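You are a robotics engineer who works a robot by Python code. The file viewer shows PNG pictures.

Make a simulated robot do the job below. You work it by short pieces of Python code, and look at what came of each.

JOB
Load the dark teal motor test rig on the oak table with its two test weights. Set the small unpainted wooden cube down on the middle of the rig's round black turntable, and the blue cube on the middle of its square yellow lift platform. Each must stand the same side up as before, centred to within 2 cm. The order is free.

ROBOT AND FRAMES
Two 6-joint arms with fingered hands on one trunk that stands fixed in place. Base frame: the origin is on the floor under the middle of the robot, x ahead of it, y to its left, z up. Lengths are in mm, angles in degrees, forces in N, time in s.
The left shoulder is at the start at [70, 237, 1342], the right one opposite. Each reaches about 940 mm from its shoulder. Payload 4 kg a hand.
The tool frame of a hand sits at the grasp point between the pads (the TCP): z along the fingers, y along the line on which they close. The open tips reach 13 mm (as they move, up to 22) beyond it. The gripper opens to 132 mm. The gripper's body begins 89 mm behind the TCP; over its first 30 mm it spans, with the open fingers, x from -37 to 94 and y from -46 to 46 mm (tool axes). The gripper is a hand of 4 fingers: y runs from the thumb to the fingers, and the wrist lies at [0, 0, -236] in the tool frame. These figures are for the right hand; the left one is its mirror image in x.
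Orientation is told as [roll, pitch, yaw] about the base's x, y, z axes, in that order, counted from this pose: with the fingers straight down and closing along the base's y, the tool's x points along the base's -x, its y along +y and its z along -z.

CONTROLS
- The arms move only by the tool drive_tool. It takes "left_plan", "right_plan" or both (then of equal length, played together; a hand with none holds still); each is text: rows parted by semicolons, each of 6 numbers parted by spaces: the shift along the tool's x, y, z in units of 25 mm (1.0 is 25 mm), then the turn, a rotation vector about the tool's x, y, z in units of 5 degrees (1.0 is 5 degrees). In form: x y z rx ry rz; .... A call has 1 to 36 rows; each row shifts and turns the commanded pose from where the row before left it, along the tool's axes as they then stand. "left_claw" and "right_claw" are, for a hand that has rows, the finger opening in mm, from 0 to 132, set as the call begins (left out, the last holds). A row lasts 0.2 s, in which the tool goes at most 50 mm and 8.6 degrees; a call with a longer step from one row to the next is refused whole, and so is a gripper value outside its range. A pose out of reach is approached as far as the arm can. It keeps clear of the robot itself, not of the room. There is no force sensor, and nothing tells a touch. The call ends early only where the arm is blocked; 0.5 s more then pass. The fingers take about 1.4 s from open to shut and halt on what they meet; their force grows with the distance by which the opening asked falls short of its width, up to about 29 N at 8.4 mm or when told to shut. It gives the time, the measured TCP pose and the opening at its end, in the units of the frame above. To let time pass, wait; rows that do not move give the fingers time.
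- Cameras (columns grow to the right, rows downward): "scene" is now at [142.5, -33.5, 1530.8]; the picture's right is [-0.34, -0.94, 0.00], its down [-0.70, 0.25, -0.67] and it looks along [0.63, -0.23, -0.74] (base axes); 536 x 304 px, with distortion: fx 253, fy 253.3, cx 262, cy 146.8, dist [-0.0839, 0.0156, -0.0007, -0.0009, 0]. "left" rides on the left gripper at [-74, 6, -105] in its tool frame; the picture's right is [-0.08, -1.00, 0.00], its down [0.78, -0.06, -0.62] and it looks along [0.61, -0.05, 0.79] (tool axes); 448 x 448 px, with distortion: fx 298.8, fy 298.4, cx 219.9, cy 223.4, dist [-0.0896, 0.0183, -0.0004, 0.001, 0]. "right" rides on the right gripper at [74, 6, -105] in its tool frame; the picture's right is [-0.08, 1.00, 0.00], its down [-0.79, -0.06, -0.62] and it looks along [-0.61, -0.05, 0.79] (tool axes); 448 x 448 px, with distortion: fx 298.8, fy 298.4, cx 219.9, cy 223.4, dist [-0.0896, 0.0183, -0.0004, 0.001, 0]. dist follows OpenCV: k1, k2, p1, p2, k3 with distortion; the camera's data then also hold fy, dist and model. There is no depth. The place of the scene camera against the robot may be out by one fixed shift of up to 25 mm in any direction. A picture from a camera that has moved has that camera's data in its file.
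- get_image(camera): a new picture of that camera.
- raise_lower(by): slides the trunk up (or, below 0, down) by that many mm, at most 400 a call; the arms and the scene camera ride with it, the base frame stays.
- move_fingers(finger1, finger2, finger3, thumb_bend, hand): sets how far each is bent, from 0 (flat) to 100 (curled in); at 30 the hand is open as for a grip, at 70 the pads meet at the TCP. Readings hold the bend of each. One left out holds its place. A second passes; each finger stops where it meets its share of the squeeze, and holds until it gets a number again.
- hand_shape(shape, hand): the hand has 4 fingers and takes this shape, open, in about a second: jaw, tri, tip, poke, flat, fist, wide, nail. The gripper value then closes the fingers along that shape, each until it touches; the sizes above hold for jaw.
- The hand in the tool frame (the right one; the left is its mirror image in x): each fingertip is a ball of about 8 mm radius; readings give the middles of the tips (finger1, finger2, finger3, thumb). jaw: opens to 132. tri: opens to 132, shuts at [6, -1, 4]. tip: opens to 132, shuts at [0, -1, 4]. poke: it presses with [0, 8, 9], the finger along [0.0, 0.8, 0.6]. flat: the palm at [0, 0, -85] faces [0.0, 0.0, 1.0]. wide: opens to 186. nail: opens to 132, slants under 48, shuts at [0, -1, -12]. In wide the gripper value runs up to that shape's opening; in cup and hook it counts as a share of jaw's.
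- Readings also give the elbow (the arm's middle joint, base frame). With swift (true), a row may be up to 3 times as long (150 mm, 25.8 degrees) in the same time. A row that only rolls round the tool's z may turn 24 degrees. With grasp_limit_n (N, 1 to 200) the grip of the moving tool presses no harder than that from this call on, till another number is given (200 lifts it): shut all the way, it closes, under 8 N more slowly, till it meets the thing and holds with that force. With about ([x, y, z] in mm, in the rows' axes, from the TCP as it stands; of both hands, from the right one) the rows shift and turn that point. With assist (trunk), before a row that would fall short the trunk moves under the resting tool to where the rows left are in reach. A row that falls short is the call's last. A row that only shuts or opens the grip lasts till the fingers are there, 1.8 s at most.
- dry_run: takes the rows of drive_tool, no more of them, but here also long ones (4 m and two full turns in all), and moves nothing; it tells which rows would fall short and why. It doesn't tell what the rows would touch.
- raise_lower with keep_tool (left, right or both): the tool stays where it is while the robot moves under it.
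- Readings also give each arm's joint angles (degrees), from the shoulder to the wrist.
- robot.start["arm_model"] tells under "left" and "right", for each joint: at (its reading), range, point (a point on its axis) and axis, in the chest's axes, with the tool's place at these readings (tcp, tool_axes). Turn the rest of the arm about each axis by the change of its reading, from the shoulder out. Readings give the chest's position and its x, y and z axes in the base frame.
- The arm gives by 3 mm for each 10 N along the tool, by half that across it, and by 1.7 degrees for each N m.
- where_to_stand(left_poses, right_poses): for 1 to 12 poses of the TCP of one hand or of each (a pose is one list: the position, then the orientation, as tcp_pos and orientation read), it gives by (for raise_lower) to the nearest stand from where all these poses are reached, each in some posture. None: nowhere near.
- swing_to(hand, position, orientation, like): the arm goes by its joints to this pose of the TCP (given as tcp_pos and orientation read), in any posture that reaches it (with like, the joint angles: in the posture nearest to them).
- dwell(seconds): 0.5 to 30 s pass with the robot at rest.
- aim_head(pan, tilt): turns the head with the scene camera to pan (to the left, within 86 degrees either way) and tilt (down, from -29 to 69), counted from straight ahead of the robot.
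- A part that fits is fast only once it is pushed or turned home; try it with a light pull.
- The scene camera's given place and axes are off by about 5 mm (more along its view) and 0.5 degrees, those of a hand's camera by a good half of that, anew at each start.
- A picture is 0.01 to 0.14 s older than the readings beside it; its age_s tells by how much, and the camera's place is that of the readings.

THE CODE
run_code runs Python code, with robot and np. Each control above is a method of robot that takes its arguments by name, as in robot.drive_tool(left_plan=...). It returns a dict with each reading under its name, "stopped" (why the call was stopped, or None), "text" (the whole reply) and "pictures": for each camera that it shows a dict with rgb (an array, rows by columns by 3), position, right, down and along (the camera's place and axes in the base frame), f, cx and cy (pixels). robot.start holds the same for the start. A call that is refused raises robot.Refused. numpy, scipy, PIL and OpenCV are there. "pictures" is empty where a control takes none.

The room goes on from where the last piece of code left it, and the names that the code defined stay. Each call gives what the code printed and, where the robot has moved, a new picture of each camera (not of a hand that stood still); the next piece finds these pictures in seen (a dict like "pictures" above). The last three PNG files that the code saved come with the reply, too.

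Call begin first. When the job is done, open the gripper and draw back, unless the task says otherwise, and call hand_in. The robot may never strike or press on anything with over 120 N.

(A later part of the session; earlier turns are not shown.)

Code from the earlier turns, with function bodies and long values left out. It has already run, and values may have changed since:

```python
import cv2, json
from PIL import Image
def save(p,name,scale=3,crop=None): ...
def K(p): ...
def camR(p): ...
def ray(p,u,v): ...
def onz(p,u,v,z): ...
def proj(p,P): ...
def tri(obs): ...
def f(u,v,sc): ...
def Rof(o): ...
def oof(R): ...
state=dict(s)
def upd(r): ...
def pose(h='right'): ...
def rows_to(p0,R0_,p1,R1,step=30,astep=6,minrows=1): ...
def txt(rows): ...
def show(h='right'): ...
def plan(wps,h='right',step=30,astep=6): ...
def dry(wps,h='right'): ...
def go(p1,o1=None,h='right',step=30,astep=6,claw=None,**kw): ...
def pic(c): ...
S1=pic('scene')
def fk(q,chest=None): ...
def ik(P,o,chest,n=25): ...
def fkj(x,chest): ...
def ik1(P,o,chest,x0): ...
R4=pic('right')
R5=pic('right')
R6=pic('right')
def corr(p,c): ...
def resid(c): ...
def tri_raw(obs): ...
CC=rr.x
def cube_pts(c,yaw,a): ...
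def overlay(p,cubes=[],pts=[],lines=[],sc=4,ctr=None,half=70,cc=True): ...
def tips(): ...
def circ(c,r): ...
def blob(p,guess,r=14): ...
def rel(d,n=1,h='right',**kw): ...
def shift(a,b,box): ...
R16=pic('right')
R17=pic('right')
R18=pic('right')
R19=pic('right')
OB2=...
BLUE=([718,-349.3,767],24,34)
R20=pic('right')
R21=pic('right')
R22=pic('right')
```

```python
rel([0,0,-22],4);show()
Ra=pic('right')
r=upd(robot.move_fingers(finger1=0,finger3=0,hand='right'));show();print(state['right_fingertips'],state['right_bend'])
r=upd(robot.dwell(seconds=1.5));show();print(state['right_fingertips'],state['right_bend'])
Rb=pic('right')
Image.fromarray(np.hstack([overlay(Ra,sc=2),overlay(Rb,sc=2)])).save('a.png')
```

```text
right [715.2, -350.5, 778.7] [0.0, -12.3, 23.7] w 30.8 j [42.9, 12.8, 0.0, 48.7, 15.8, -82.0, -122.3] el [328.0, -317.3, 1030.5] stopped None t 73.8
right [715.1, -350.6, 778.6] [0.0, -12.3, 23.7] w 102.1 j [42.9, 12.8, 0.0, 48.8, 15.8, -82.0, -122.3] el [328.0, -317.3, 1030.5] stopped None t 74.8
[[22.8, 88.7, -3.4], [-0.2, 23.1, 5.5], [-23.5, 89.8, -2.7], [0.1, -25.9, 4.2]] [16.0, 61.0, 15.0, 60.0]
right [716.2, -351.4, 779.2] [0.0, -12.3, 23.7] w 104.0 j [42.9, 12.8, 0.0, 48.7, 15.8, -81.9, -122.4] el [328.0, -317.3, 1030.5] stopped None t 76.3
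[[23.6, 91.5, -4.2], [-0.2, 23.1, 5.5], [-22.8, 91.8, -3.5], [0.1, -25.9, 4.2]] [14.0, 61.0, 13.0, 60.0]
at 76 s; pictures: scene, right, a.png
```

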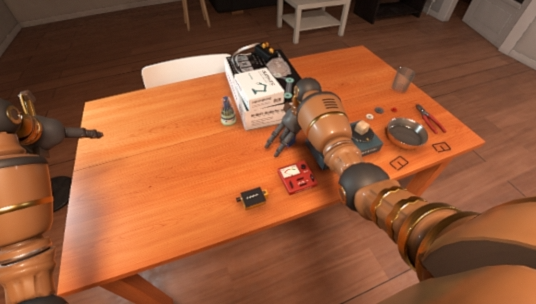

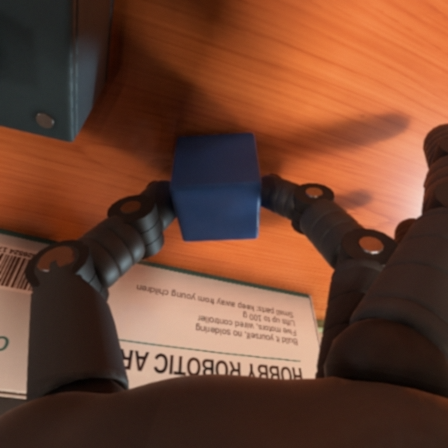

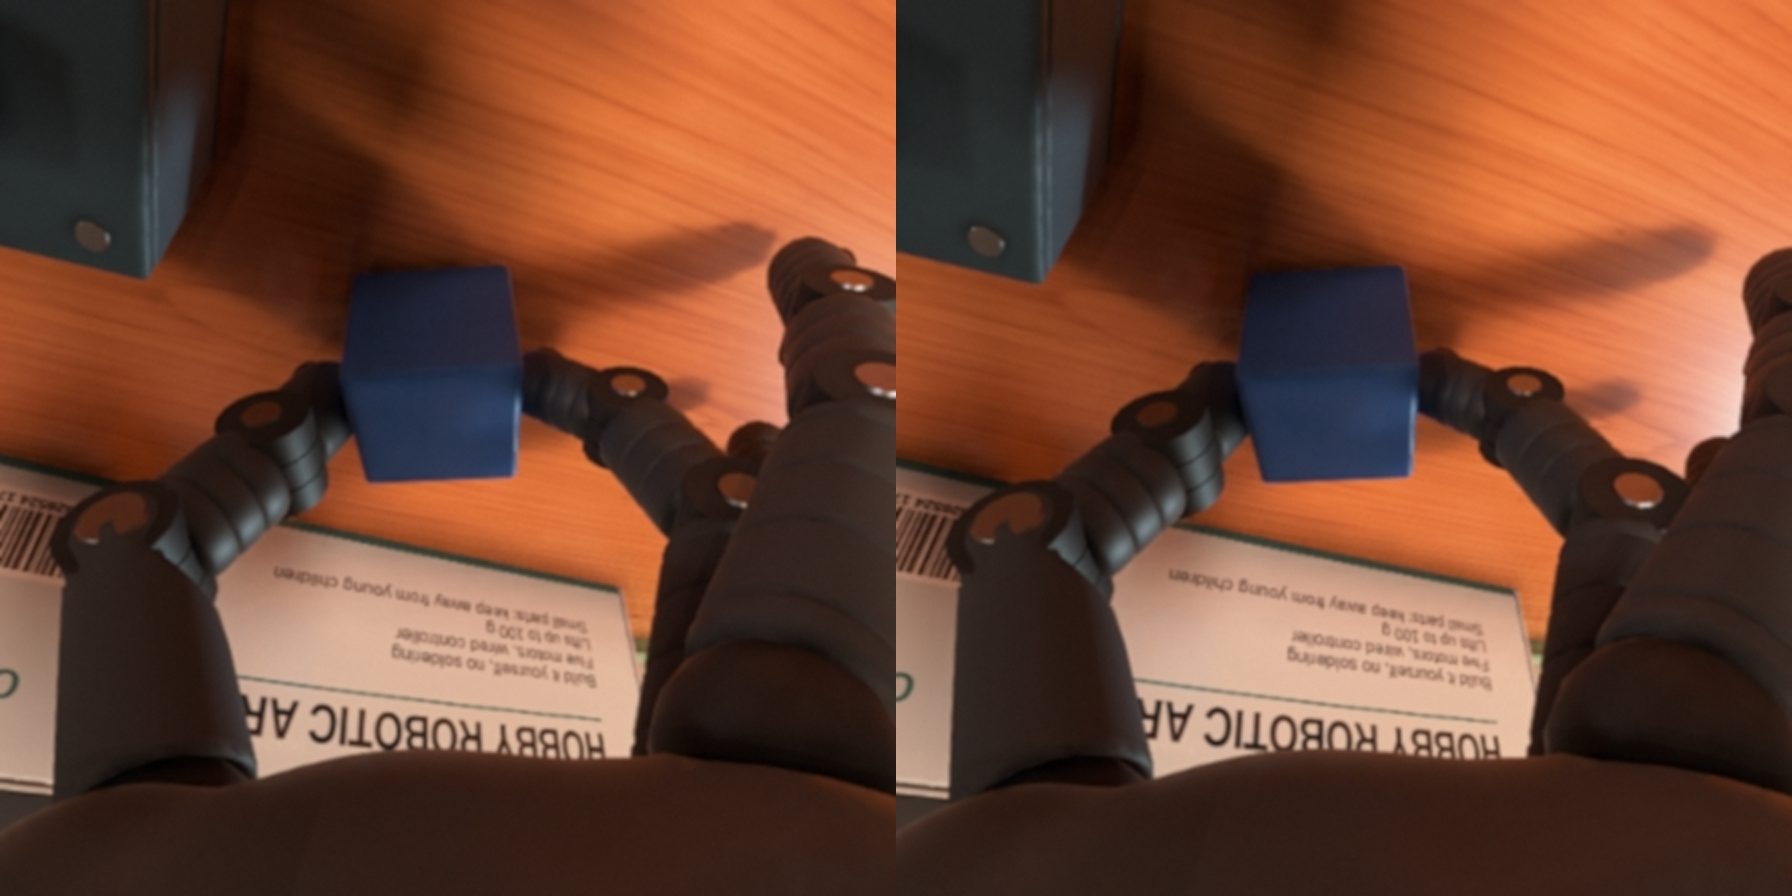

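```python
print(state['right_shape'])
rel([0,0,12],3);show();print(state['right_fingertips'],state['right_bend'])
r=upd(robot.dwell(seconds=1.0))
Rc=pic('right');print(shift(Rb,Rc,(185,150,250,230)))
Image.fromarray(np.hstack([overlay(Rb,sc=2),overlay(Rc,sc=2)])).save('a.png')
```

```text
fingers
right [715.3, -350.3, 793.3] [-0.1, -12.3, 23.5] w 104.0 j [42.9, 13.0, 0.0, 51.1, 15.9, -84.1, -121.8] el [330.2, -316.1, 1027.9] stopped None t 77.3
[[23.6, 91.5, -4.2], [-0.2, 23.1, 5.5], [-22.8, 91.8, -3.5], [0.1, -25.9, 4.2]] [14.0, 61.0, 13.0, 60.0]
(array([0.37, 3.02]), 0.978)
at 78 s; pictures: scene, right, a.png
```

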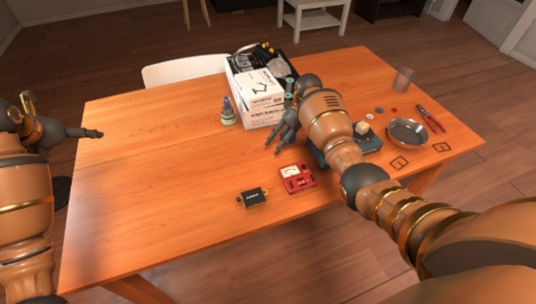

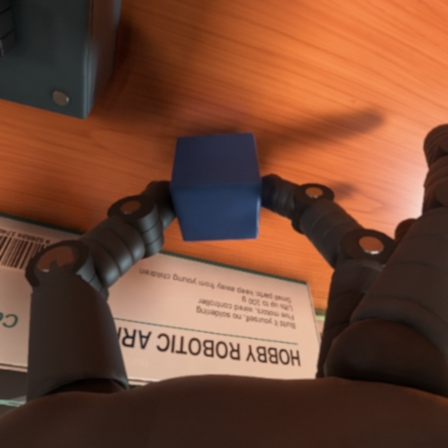

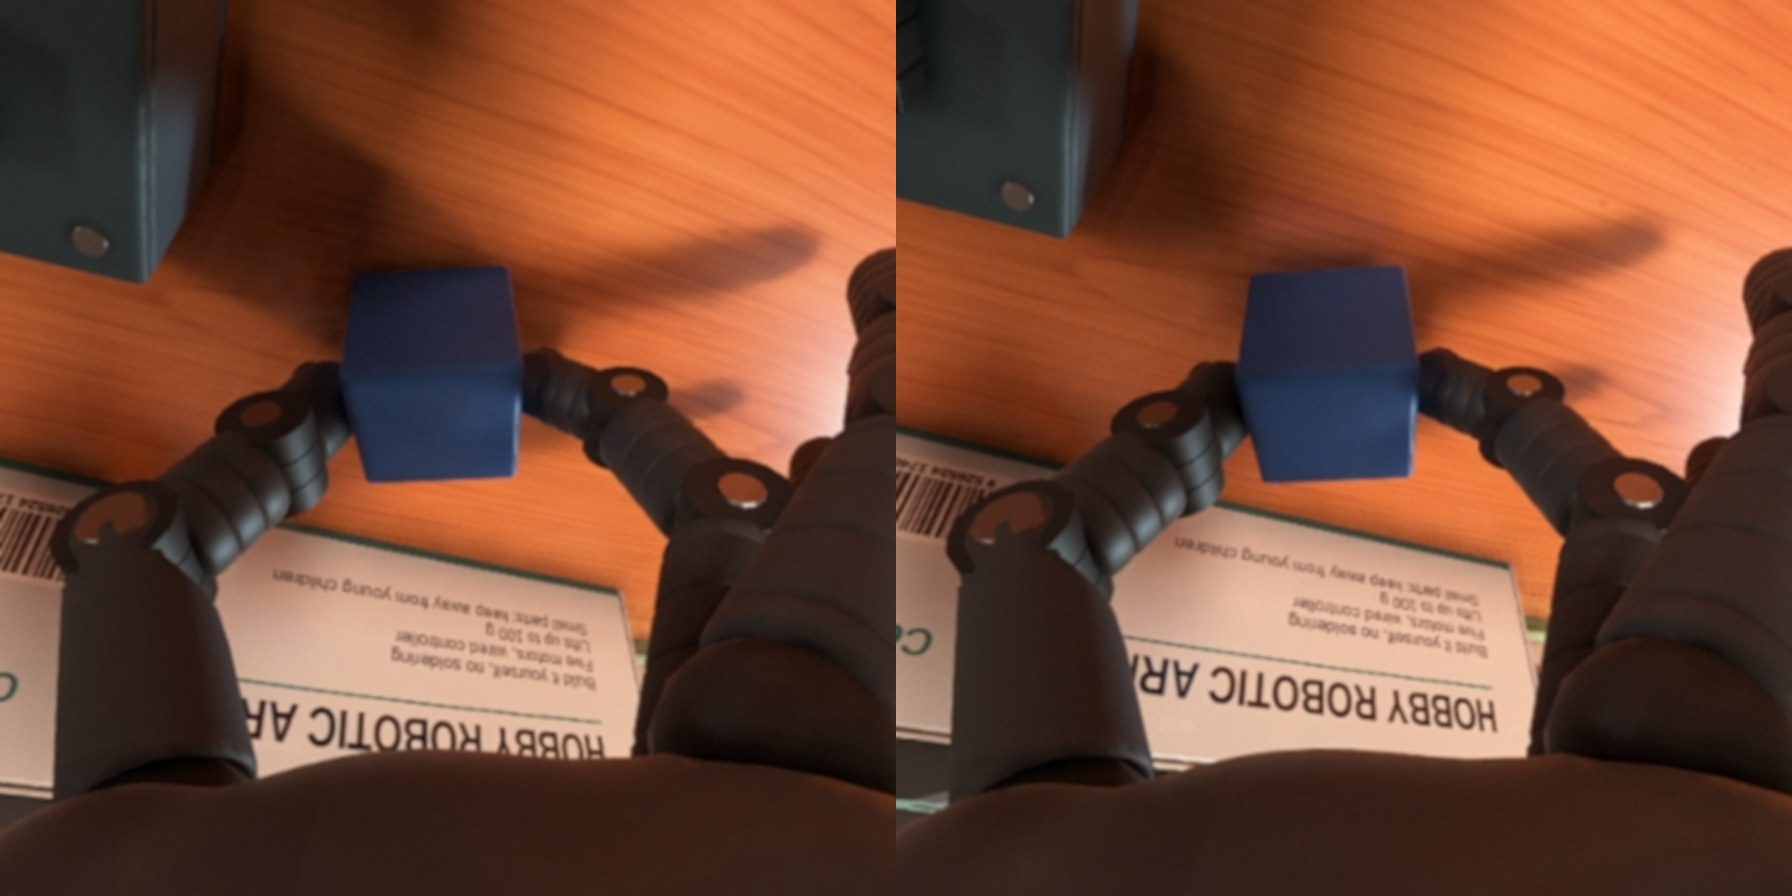

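```python
go([705,-345,870],[0,-12,23.5],step=14)
go([605,-355,875],[0,-12,0],step=16,astep=4)
go([605,-502,872],[0,-12,0],step=16)
print(state['right_fingertips'])
R23=pic('right')
PL=np.array([637.3,-502.2,799])
sq=np.array([PL+[i*31,j*31,0] for i,j in((-1,-1),(-1,1),(1,1),(1,-1),(-1,-1))])
Image.fromarray(overlay(R23,lines=[sq],pts=[PL],sc=2.5)).save('a.png')
```

```text
right [706.7, -344.8, 870.2] [-0.1, -11.7, 23.6] w 104.0 j [42.7, 13.8, 0.0, 64.5, 16.2, -97.5, -118.5] el [326.8, -322.3, 1031.5] stopped None t 79.9
right [604.5, -356.5, 874.0] [0.1, -12.1, 0.0] w 104.0 j [24.7, 19.1, 0.0, 94.2, 19.4, -106.5, -88.6] el [240.0, -352.6, 965.7] stopped None t 81.9
right [604.5, -501.4, 873.0] [0.1, -12.1, 0.1] w 104.0 j [26.5, 36.7, 0.0, 80.5, 35.7, -96.7, -95.7] el [224.3, -450.2, 1017.6] stopped None t 84.4
[[23.6, 91.5, -4.2], [-0.2, 23.1, 5.5], [-22.8, 91.8, -3.5], [0.1, -25.9, 4.2]]
at 84 s; pictures: scene, right, a.png
```

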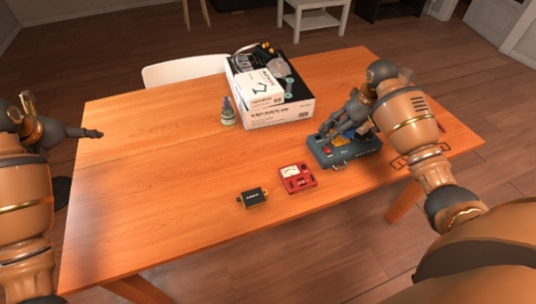

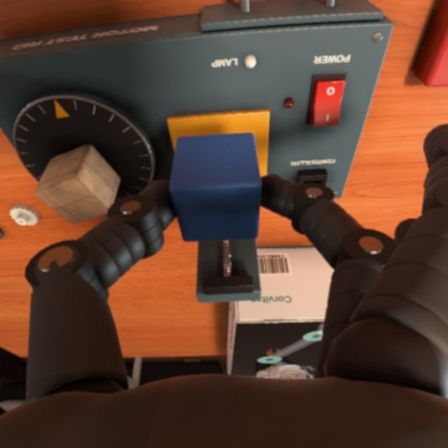

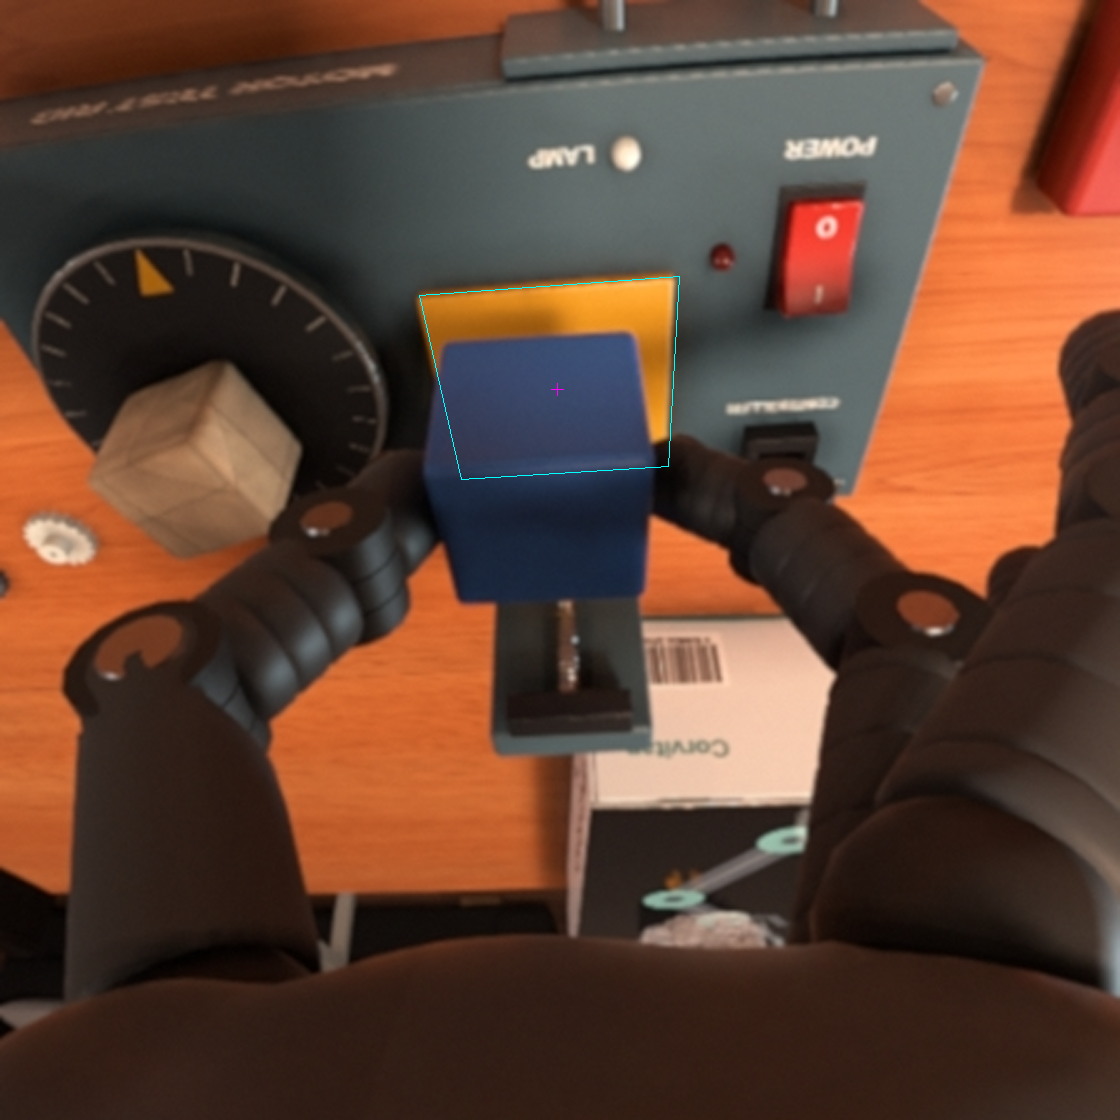

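```python
go([634,-501.8,856],[0,-12,0],step=8)
go([635,-501.8,838],[0,-12,0],step=6)
R24=pic('right');S24=pic('scene')
Image.fromarray(overlay(R24,lines=[sq],pts=[PL],sc=2.5)).save('a.png');save(S24,'b.png',7,(290,85,400,185))
```

```text
right [632.9, -502.1, 855.5] [0.2, -12.1, 0.0] w 104.0 j [31.9, 32.2, 0.0, 71.4, 30.2, -93.9, -99.9] el [257.2, -428.4, 1022.3] stopped None t 85.9
right [635.2, -501.3, 838.1] [-0.4, -11.9, -0.3] w 104.0 j [31.3, 31.2, 0.0, 69.7, 28.8, -91.7, -100.1] el [254.6, -421.2, 1015.5] stopped None t 86.9
at 87 s; pictures: scene, right, a.png, b.png
```

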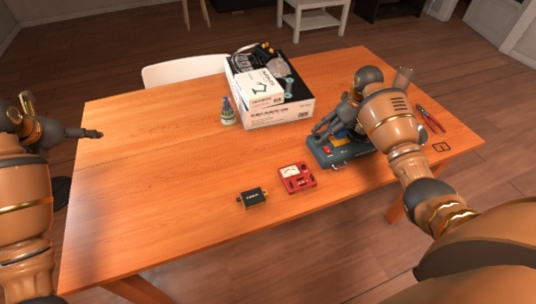

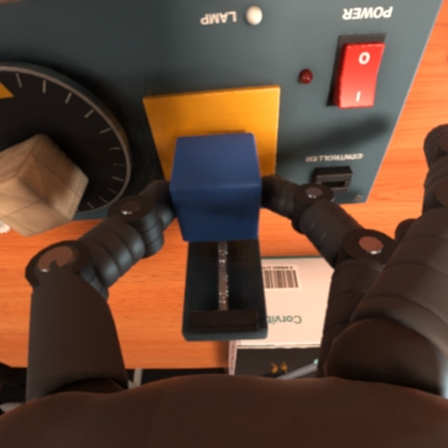

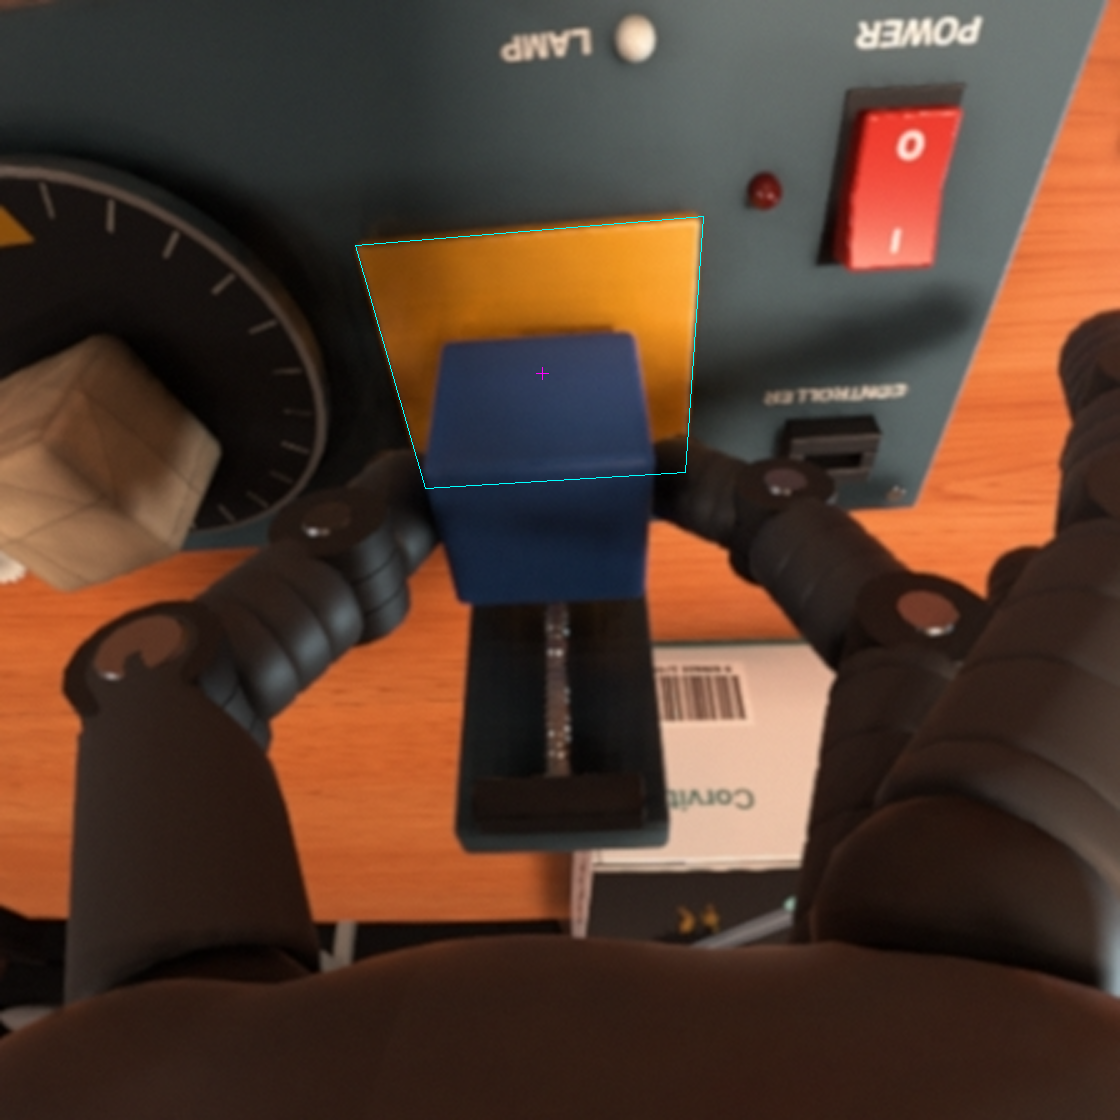

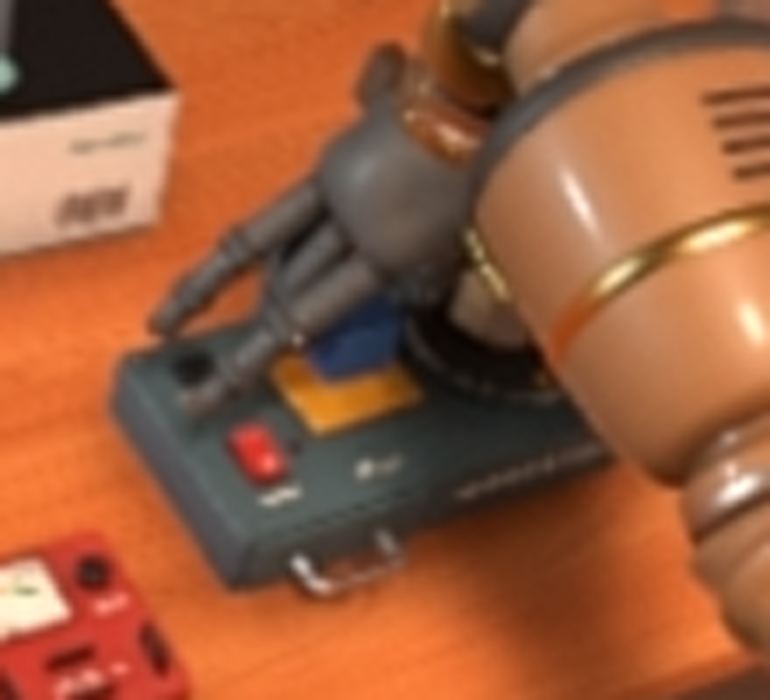

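```python
prev=R24
for d,n in (([0,0,-7],3),([0,0,-2],1),([0,0,-2],1)):
    rel(d,n);p=pic('right')
    print(state['right_tcp_pos'],'cube',shift(R24,p,(195,125,245,145)),shift(R24,p,(200,232,250,248)),'bg',shift(prev,p,(290,55,320,100)));prev=p
R25=p;save(p,'a.png',2.5)
```

```text
[636.9, -502.0, 830.3] cube (array([3.55, 1.5 ]), 0.968) (array([ 0.04, -0.39]), 0.901) bg (array([4.12, 6.71]), 0.992)
[636.8, -500.9, 830.2] cube (array([6.01, 1.85]), 0.965) (array([-0.22, -0.07]), 0.878) bg (array([0.38, 0.73]), 0.995)
[636.9, -501.0, 829.8] cube (array([6.39, 2.12]), 0.964) (array([-0.06,  0.36]), 0.895) bg (array([0.66, 0.2 ]), 0.996)
at 89 s; pictures: scene, right, a.png
```

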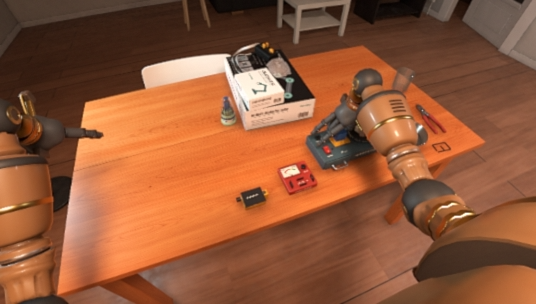

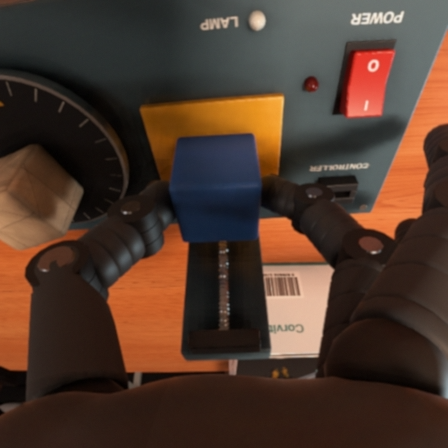

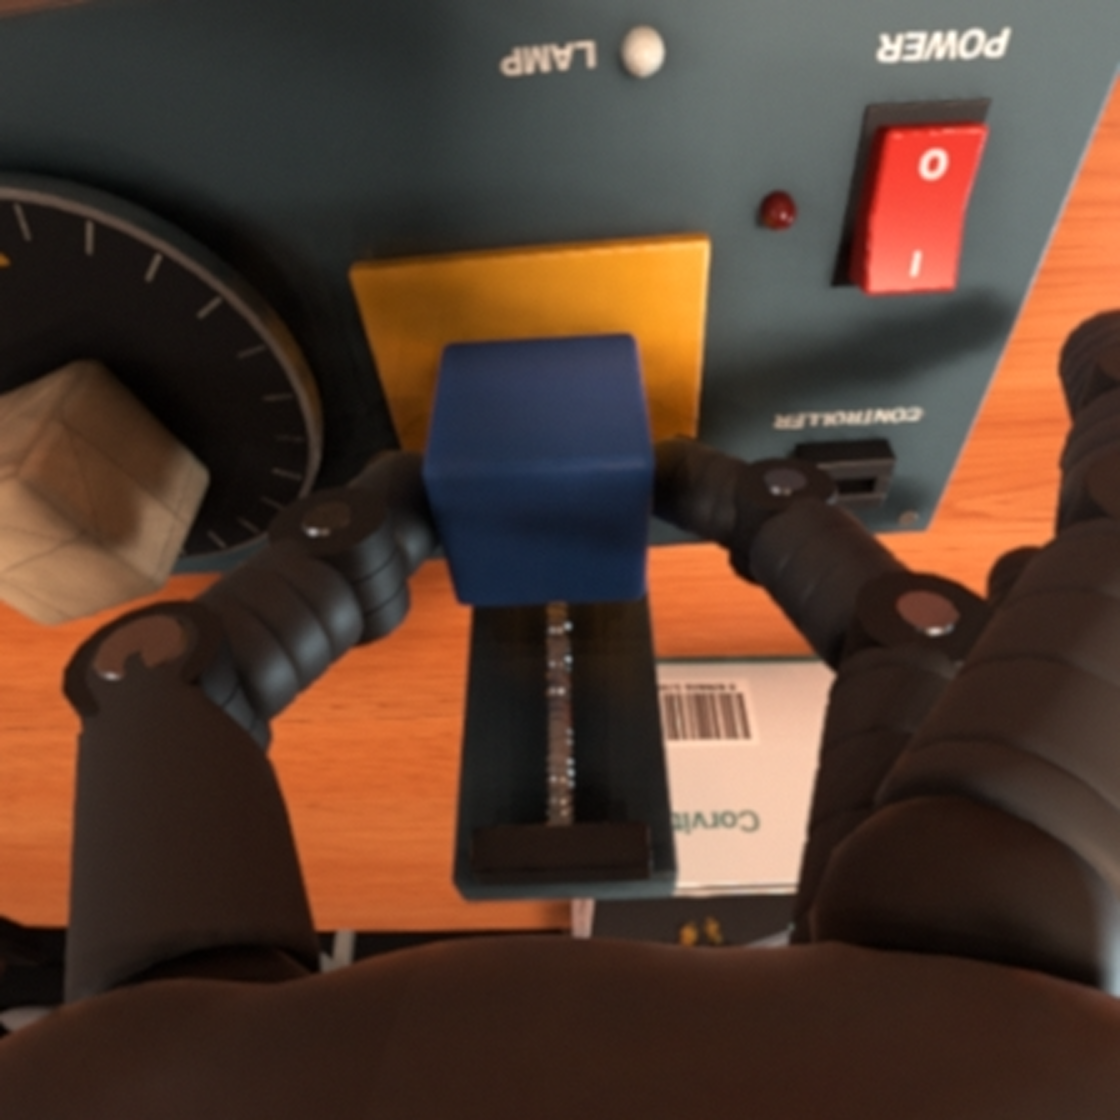

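```python
rel([0,0,2.5]);show()
r=upd(robot.move_fingers(finger2=51,thumb_bend=51,hand='right'));show();print(state['right_fingertips'],state['right_bend'])
r=upd(robot.dwell(seconds=.7));print(state['right_fingertips'],state['right_bend'])
R26=pic('right');save(R26,'a.png',2.5)
```

```text
right [636.8, -500.9, 830.0] [-0.4, -11.9, -0.3] w 104.0 j [31.2, 30.9, 0.0, 68.4, 28.5, -90.4, -100.6] el [257.2, -420.1, 1015.4] stopped None t 89.6
right [635.5, -501.4, 829.3] [-0.4, -11.9, -0.3] w 132.9 j [31.3, 30.7, 0.0, 68.3, 28.4, -90.4, -100.7] el [257.2, -420.1, 1015.4] stopped None t 91.0
[[22.5, 104.2, -13.8], [0.4, 35.2, 5.1], [-23.2, 100.2, -10.2], [-0.2, -41.5, 4.3]] [0.0, 53.0, 3.0, 51.0]
[[22.9, 107.5, -16.6], [0.1, 38.5, 5.0], [-22.5, 98.4, -8.0], [-0.2, -41.5, 4.3]] [0.0, 51.0, 5.0, 51.0]
at 92 s; pictures: scene, right, a.png
```

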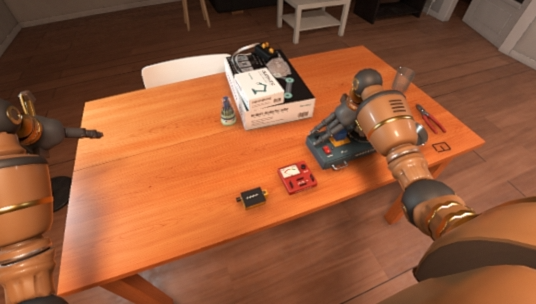

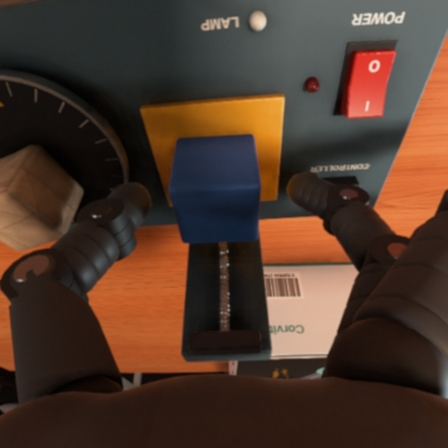

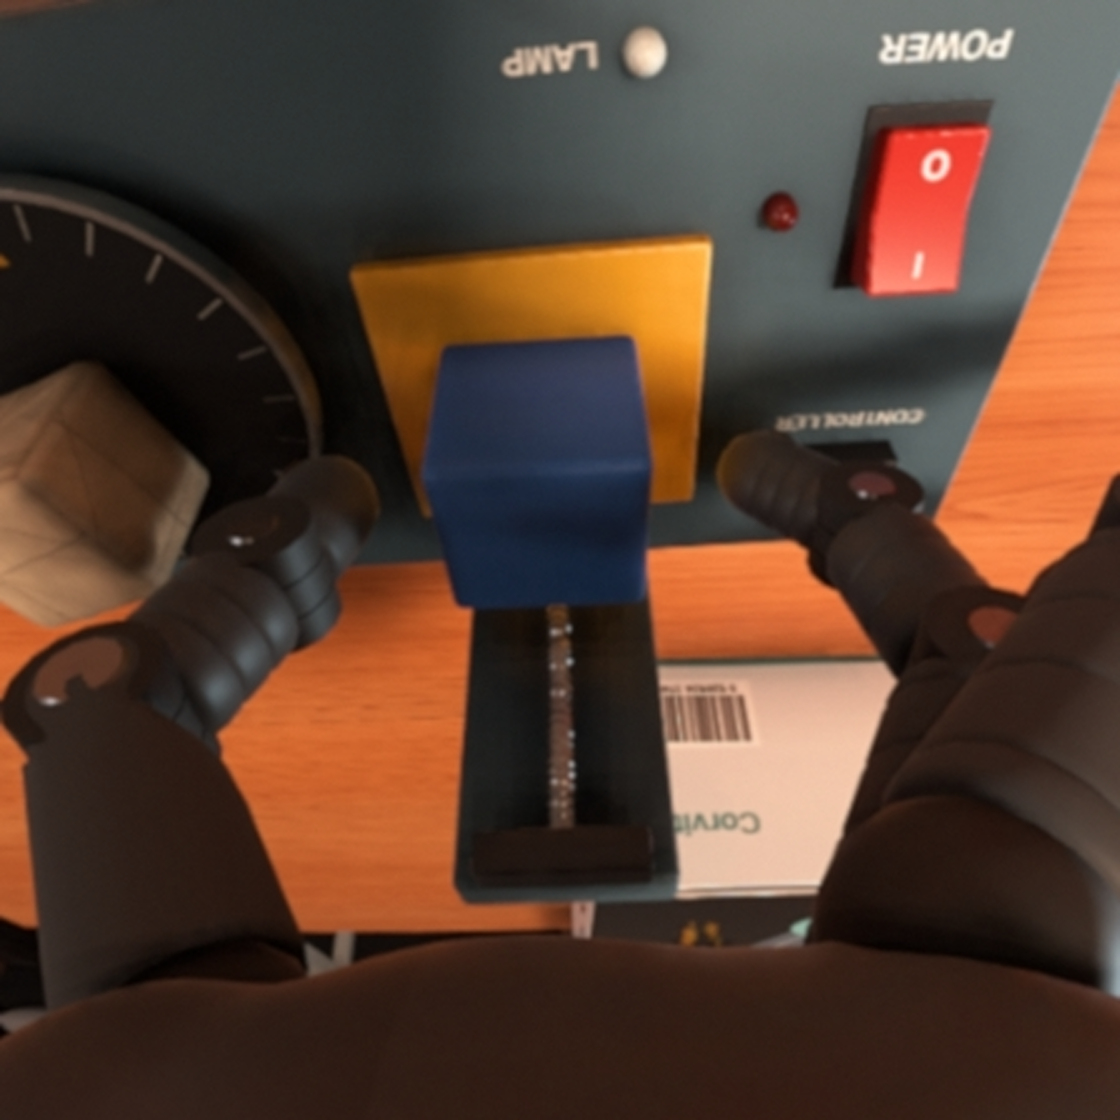

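```python
go([625,-501.5,880],[0,-12,0],step=10)
go([570,-520,920],[0,-12,0],step=20)
r=upd(robot.hand_shape(shape='jaw',hand='right'))
go([580,-548,915],[0,-6,0],step=20)
R27=pic('right');save(R27,'a.png',5,(80,60,360,280))
```

```text
right [625.0, -501.0, 879.7] [0.0, -12.0, 0.0] w 136.4 j [31.0, 34.2, 0.0, 76.1, 32.4, -97.2, -97.9] el [249.9, -436.4, 1026.9] stopped None t 93.6
right [569.2, -520.7, 920.7] [0.1, -12.1, 0.0] w 136.4 j [22.9, 45.7, 0.0, 88.9, 45.7, -100.0, -90.9] el [197.8, -491.4, 1045.2] stopped None t 95.4
right [580.1, -547.4, 912.8] [-0.1, -5.9, 0.4] w 131.4 j [31.0, 41.8, 0.0, 77.0, 38.6, -105.1, -99.2] el [232.4, -473.1, 1051.3] stopped None t 98.0
at 98 s; pictures: scene, right, a.png
```

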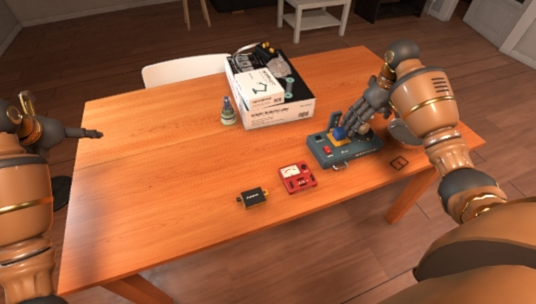

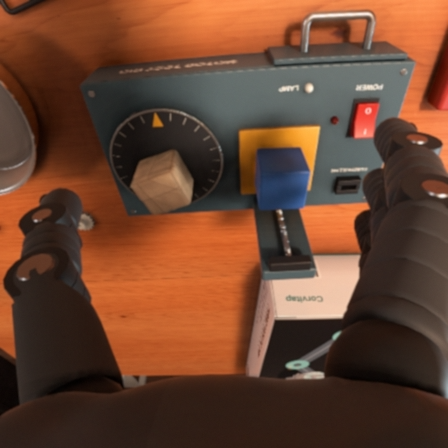

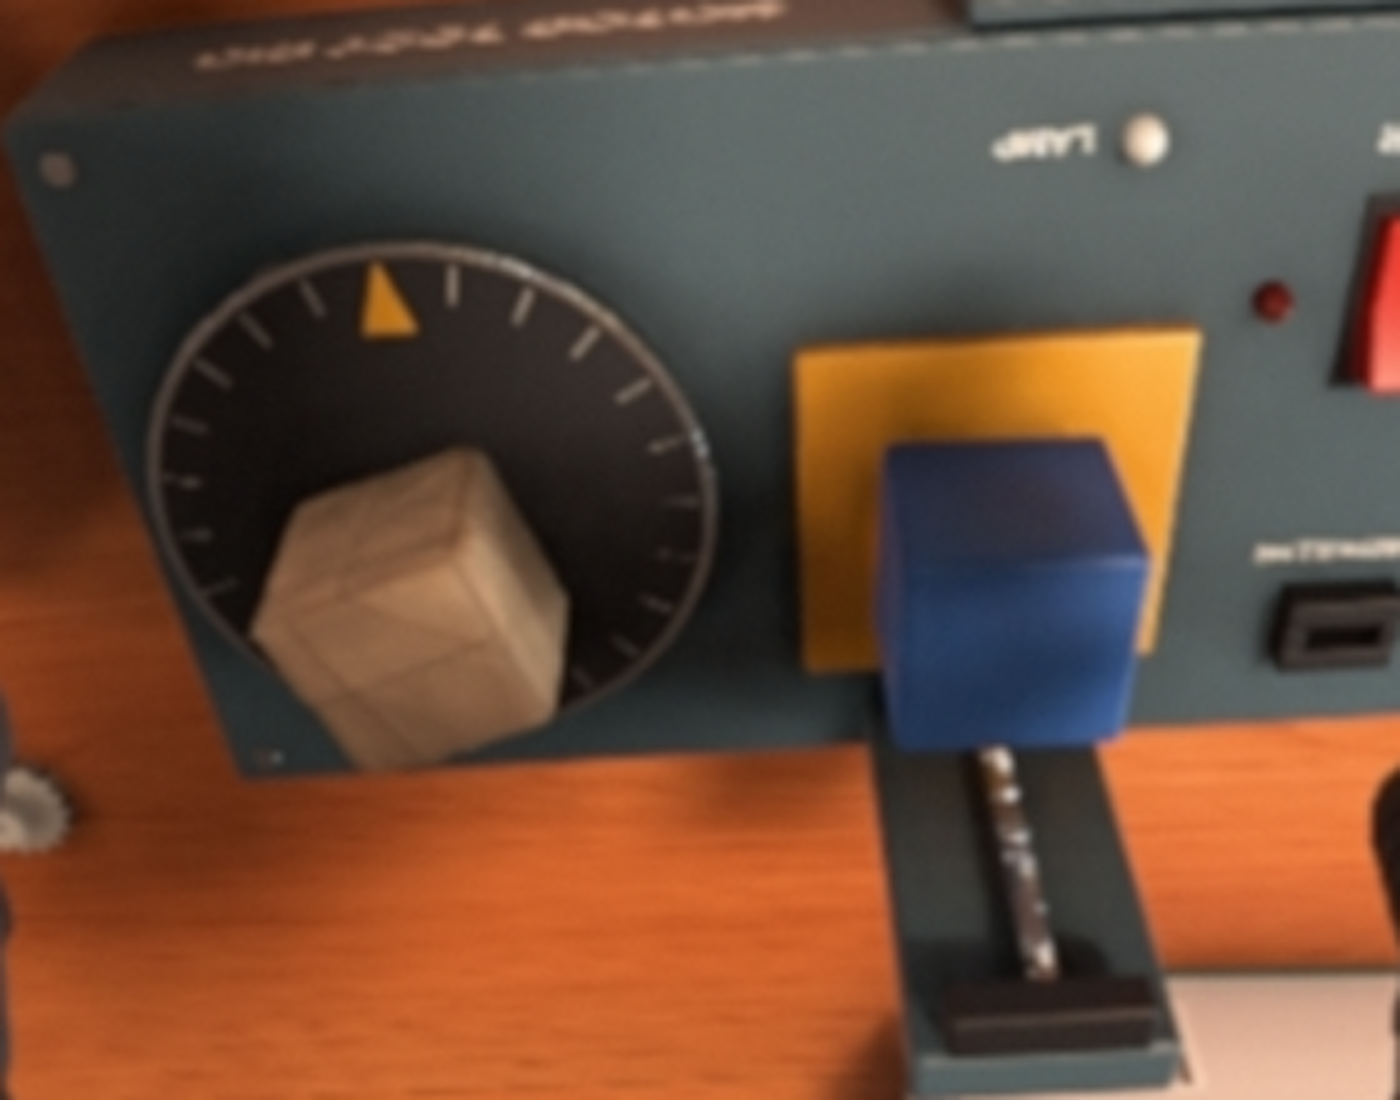

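```python
q=corr(R27,CC)
g=lambda u,v:((u+.5)/5-.5+80,(v+.5)/5-.5+60)
def B(u,v,z): return onz(q,*g(u,v),z)[:2]
P=np.array([B(*uv,805) for uv in [(152,465),(230,305),(420,245),(620,320),(714,500),(650,660),(200,600)]])
c=np.linalg.lstsq(np.c_[2*P,np.ones(len(P))],(P**2).sum(1),rcond=None)[0][:2]
w=np.mean([B(*uv,838) for uv in [(250,635),(458,548),(558,712),(365,775)]],0)
pl=np.mean([B(*uv,802) for uv in [(797,352),(1200,333),(1155,652),(808,674)]],0)
b=np.mean([B(*uv,835.5) for uv in [(882,565),(1147,553),(1125,738),(895,750)]],0)
print('turntable',c,'wood',w,np.linalg.norm(w-c));print('platform',pl,'blue',b,np.linalg.norm(b-pl))
go([560,-470,1000],[0,-30,0],step=20)
r=upd(robot.raise_lower(by=80))
r=upd(robot.dwell(seconds=2));show()
SF=pic('scene')
Image.fromarray(np.vstack([cv2.resize(x['rgb'],None,fx=2.5,fy=2.5,interpolation=cv2.INTER_CUBIC) for x in (S1,SF)])).save('a.png')
```

```text
turntable [ 626.02122637 -592.32760441] wood [ 631.74206532 -593.25884828] 5.796137804346488
platform [ 634.34177431 -502.5572279 ] blue [ 637.18866684 -503.66501676] 3.0548311321330512
right [560.6, -471.8, 1001.9] [0.3, -29.9, -0.5] w 131.4 j [8.4, 64.9, 0.0, 112.1, 59.1, -78.8, -69.3] el [124.3, -561.1, 1118.1] stopped None t 100.2
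right [560.2, -471.2, 1081.8] [0.2, -29.9, -0.6] w 131.4 j [8.1, 65.2, 0.0, 112.1, 59.4, -78.6, -69.1] el [125.3, -561.1, 1199.1] stopped None t 103.7
at 104 s; pictures: scene, right, left, a.png
```

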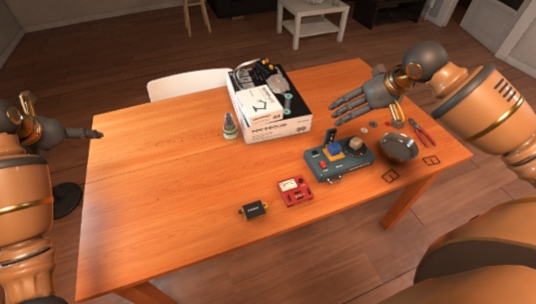

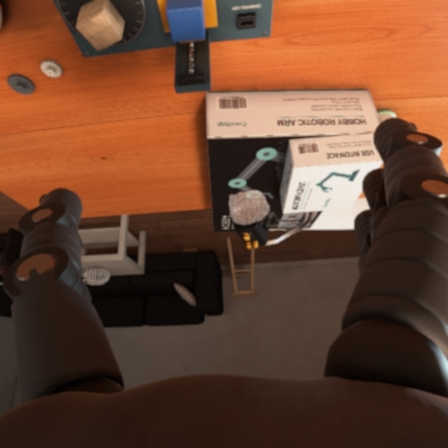

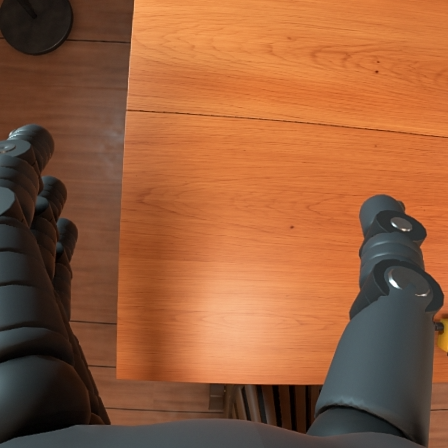

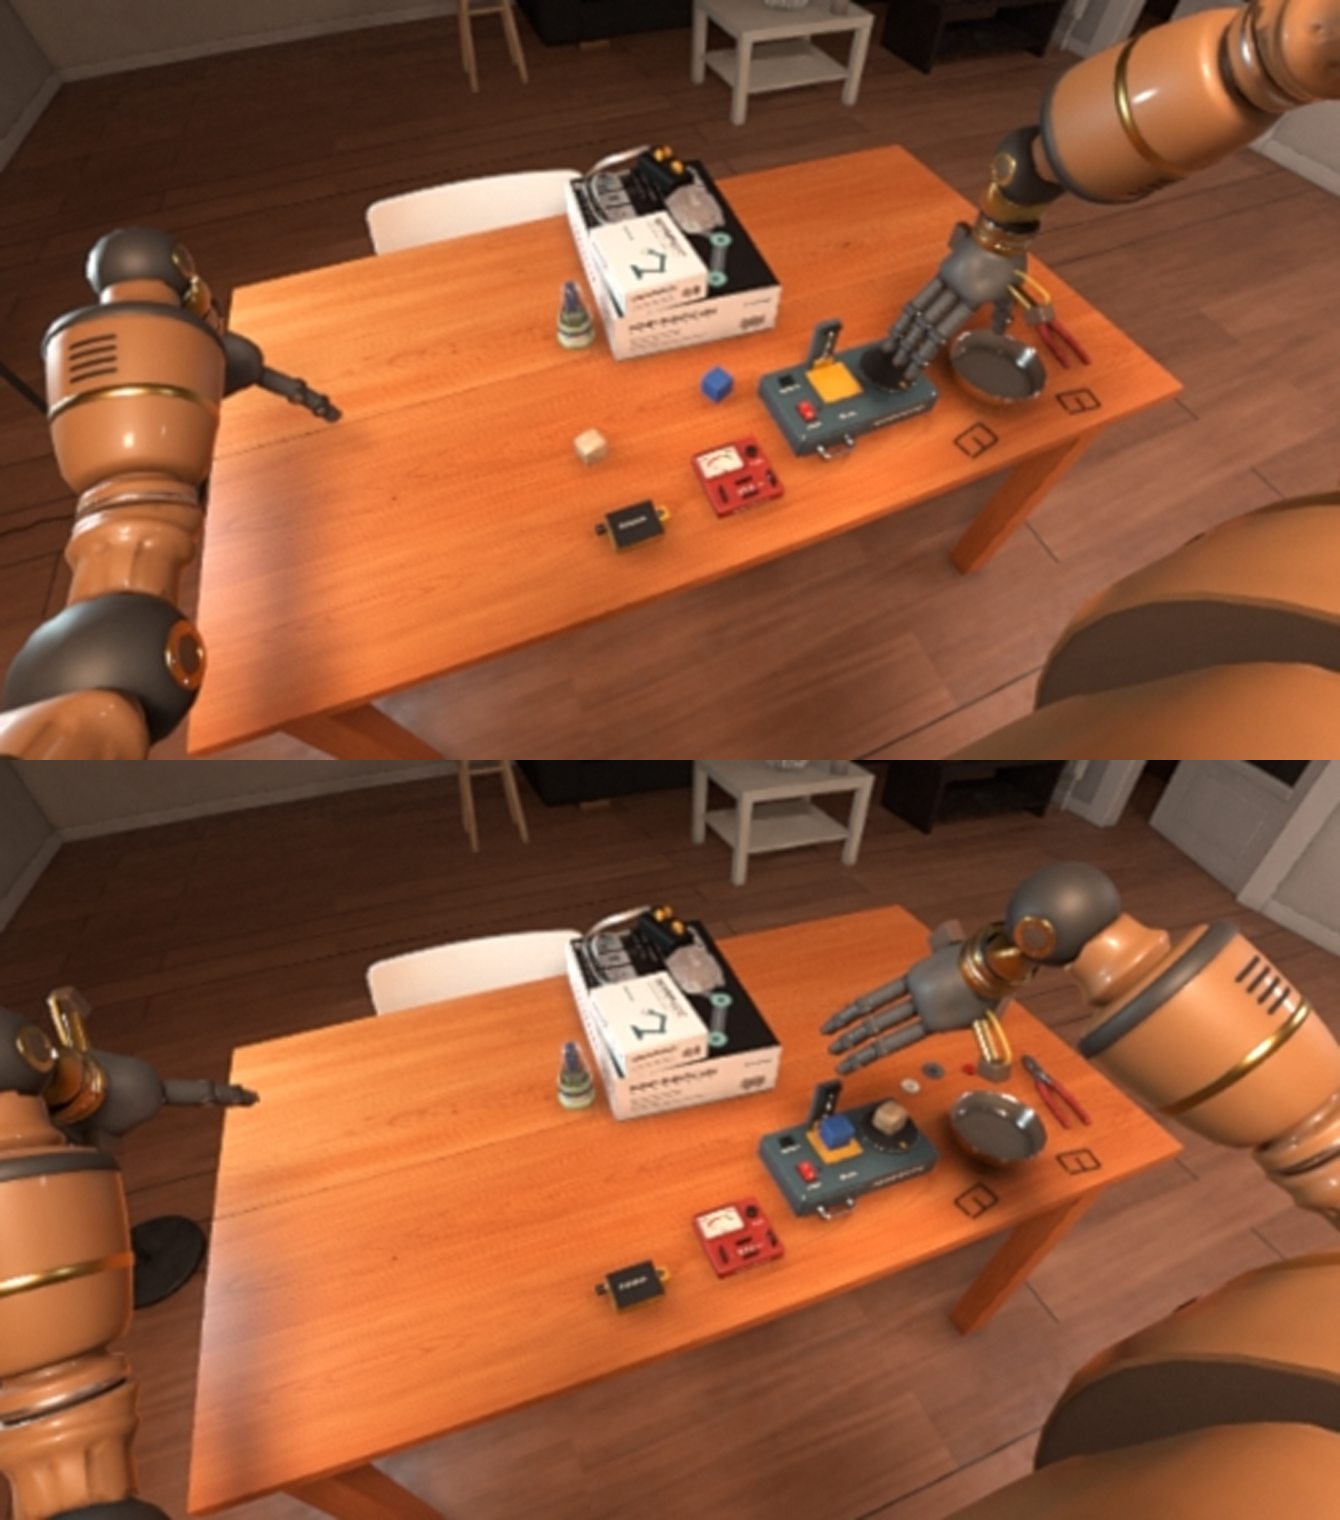

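Request:
hand_in()

```text
Handed in.
```

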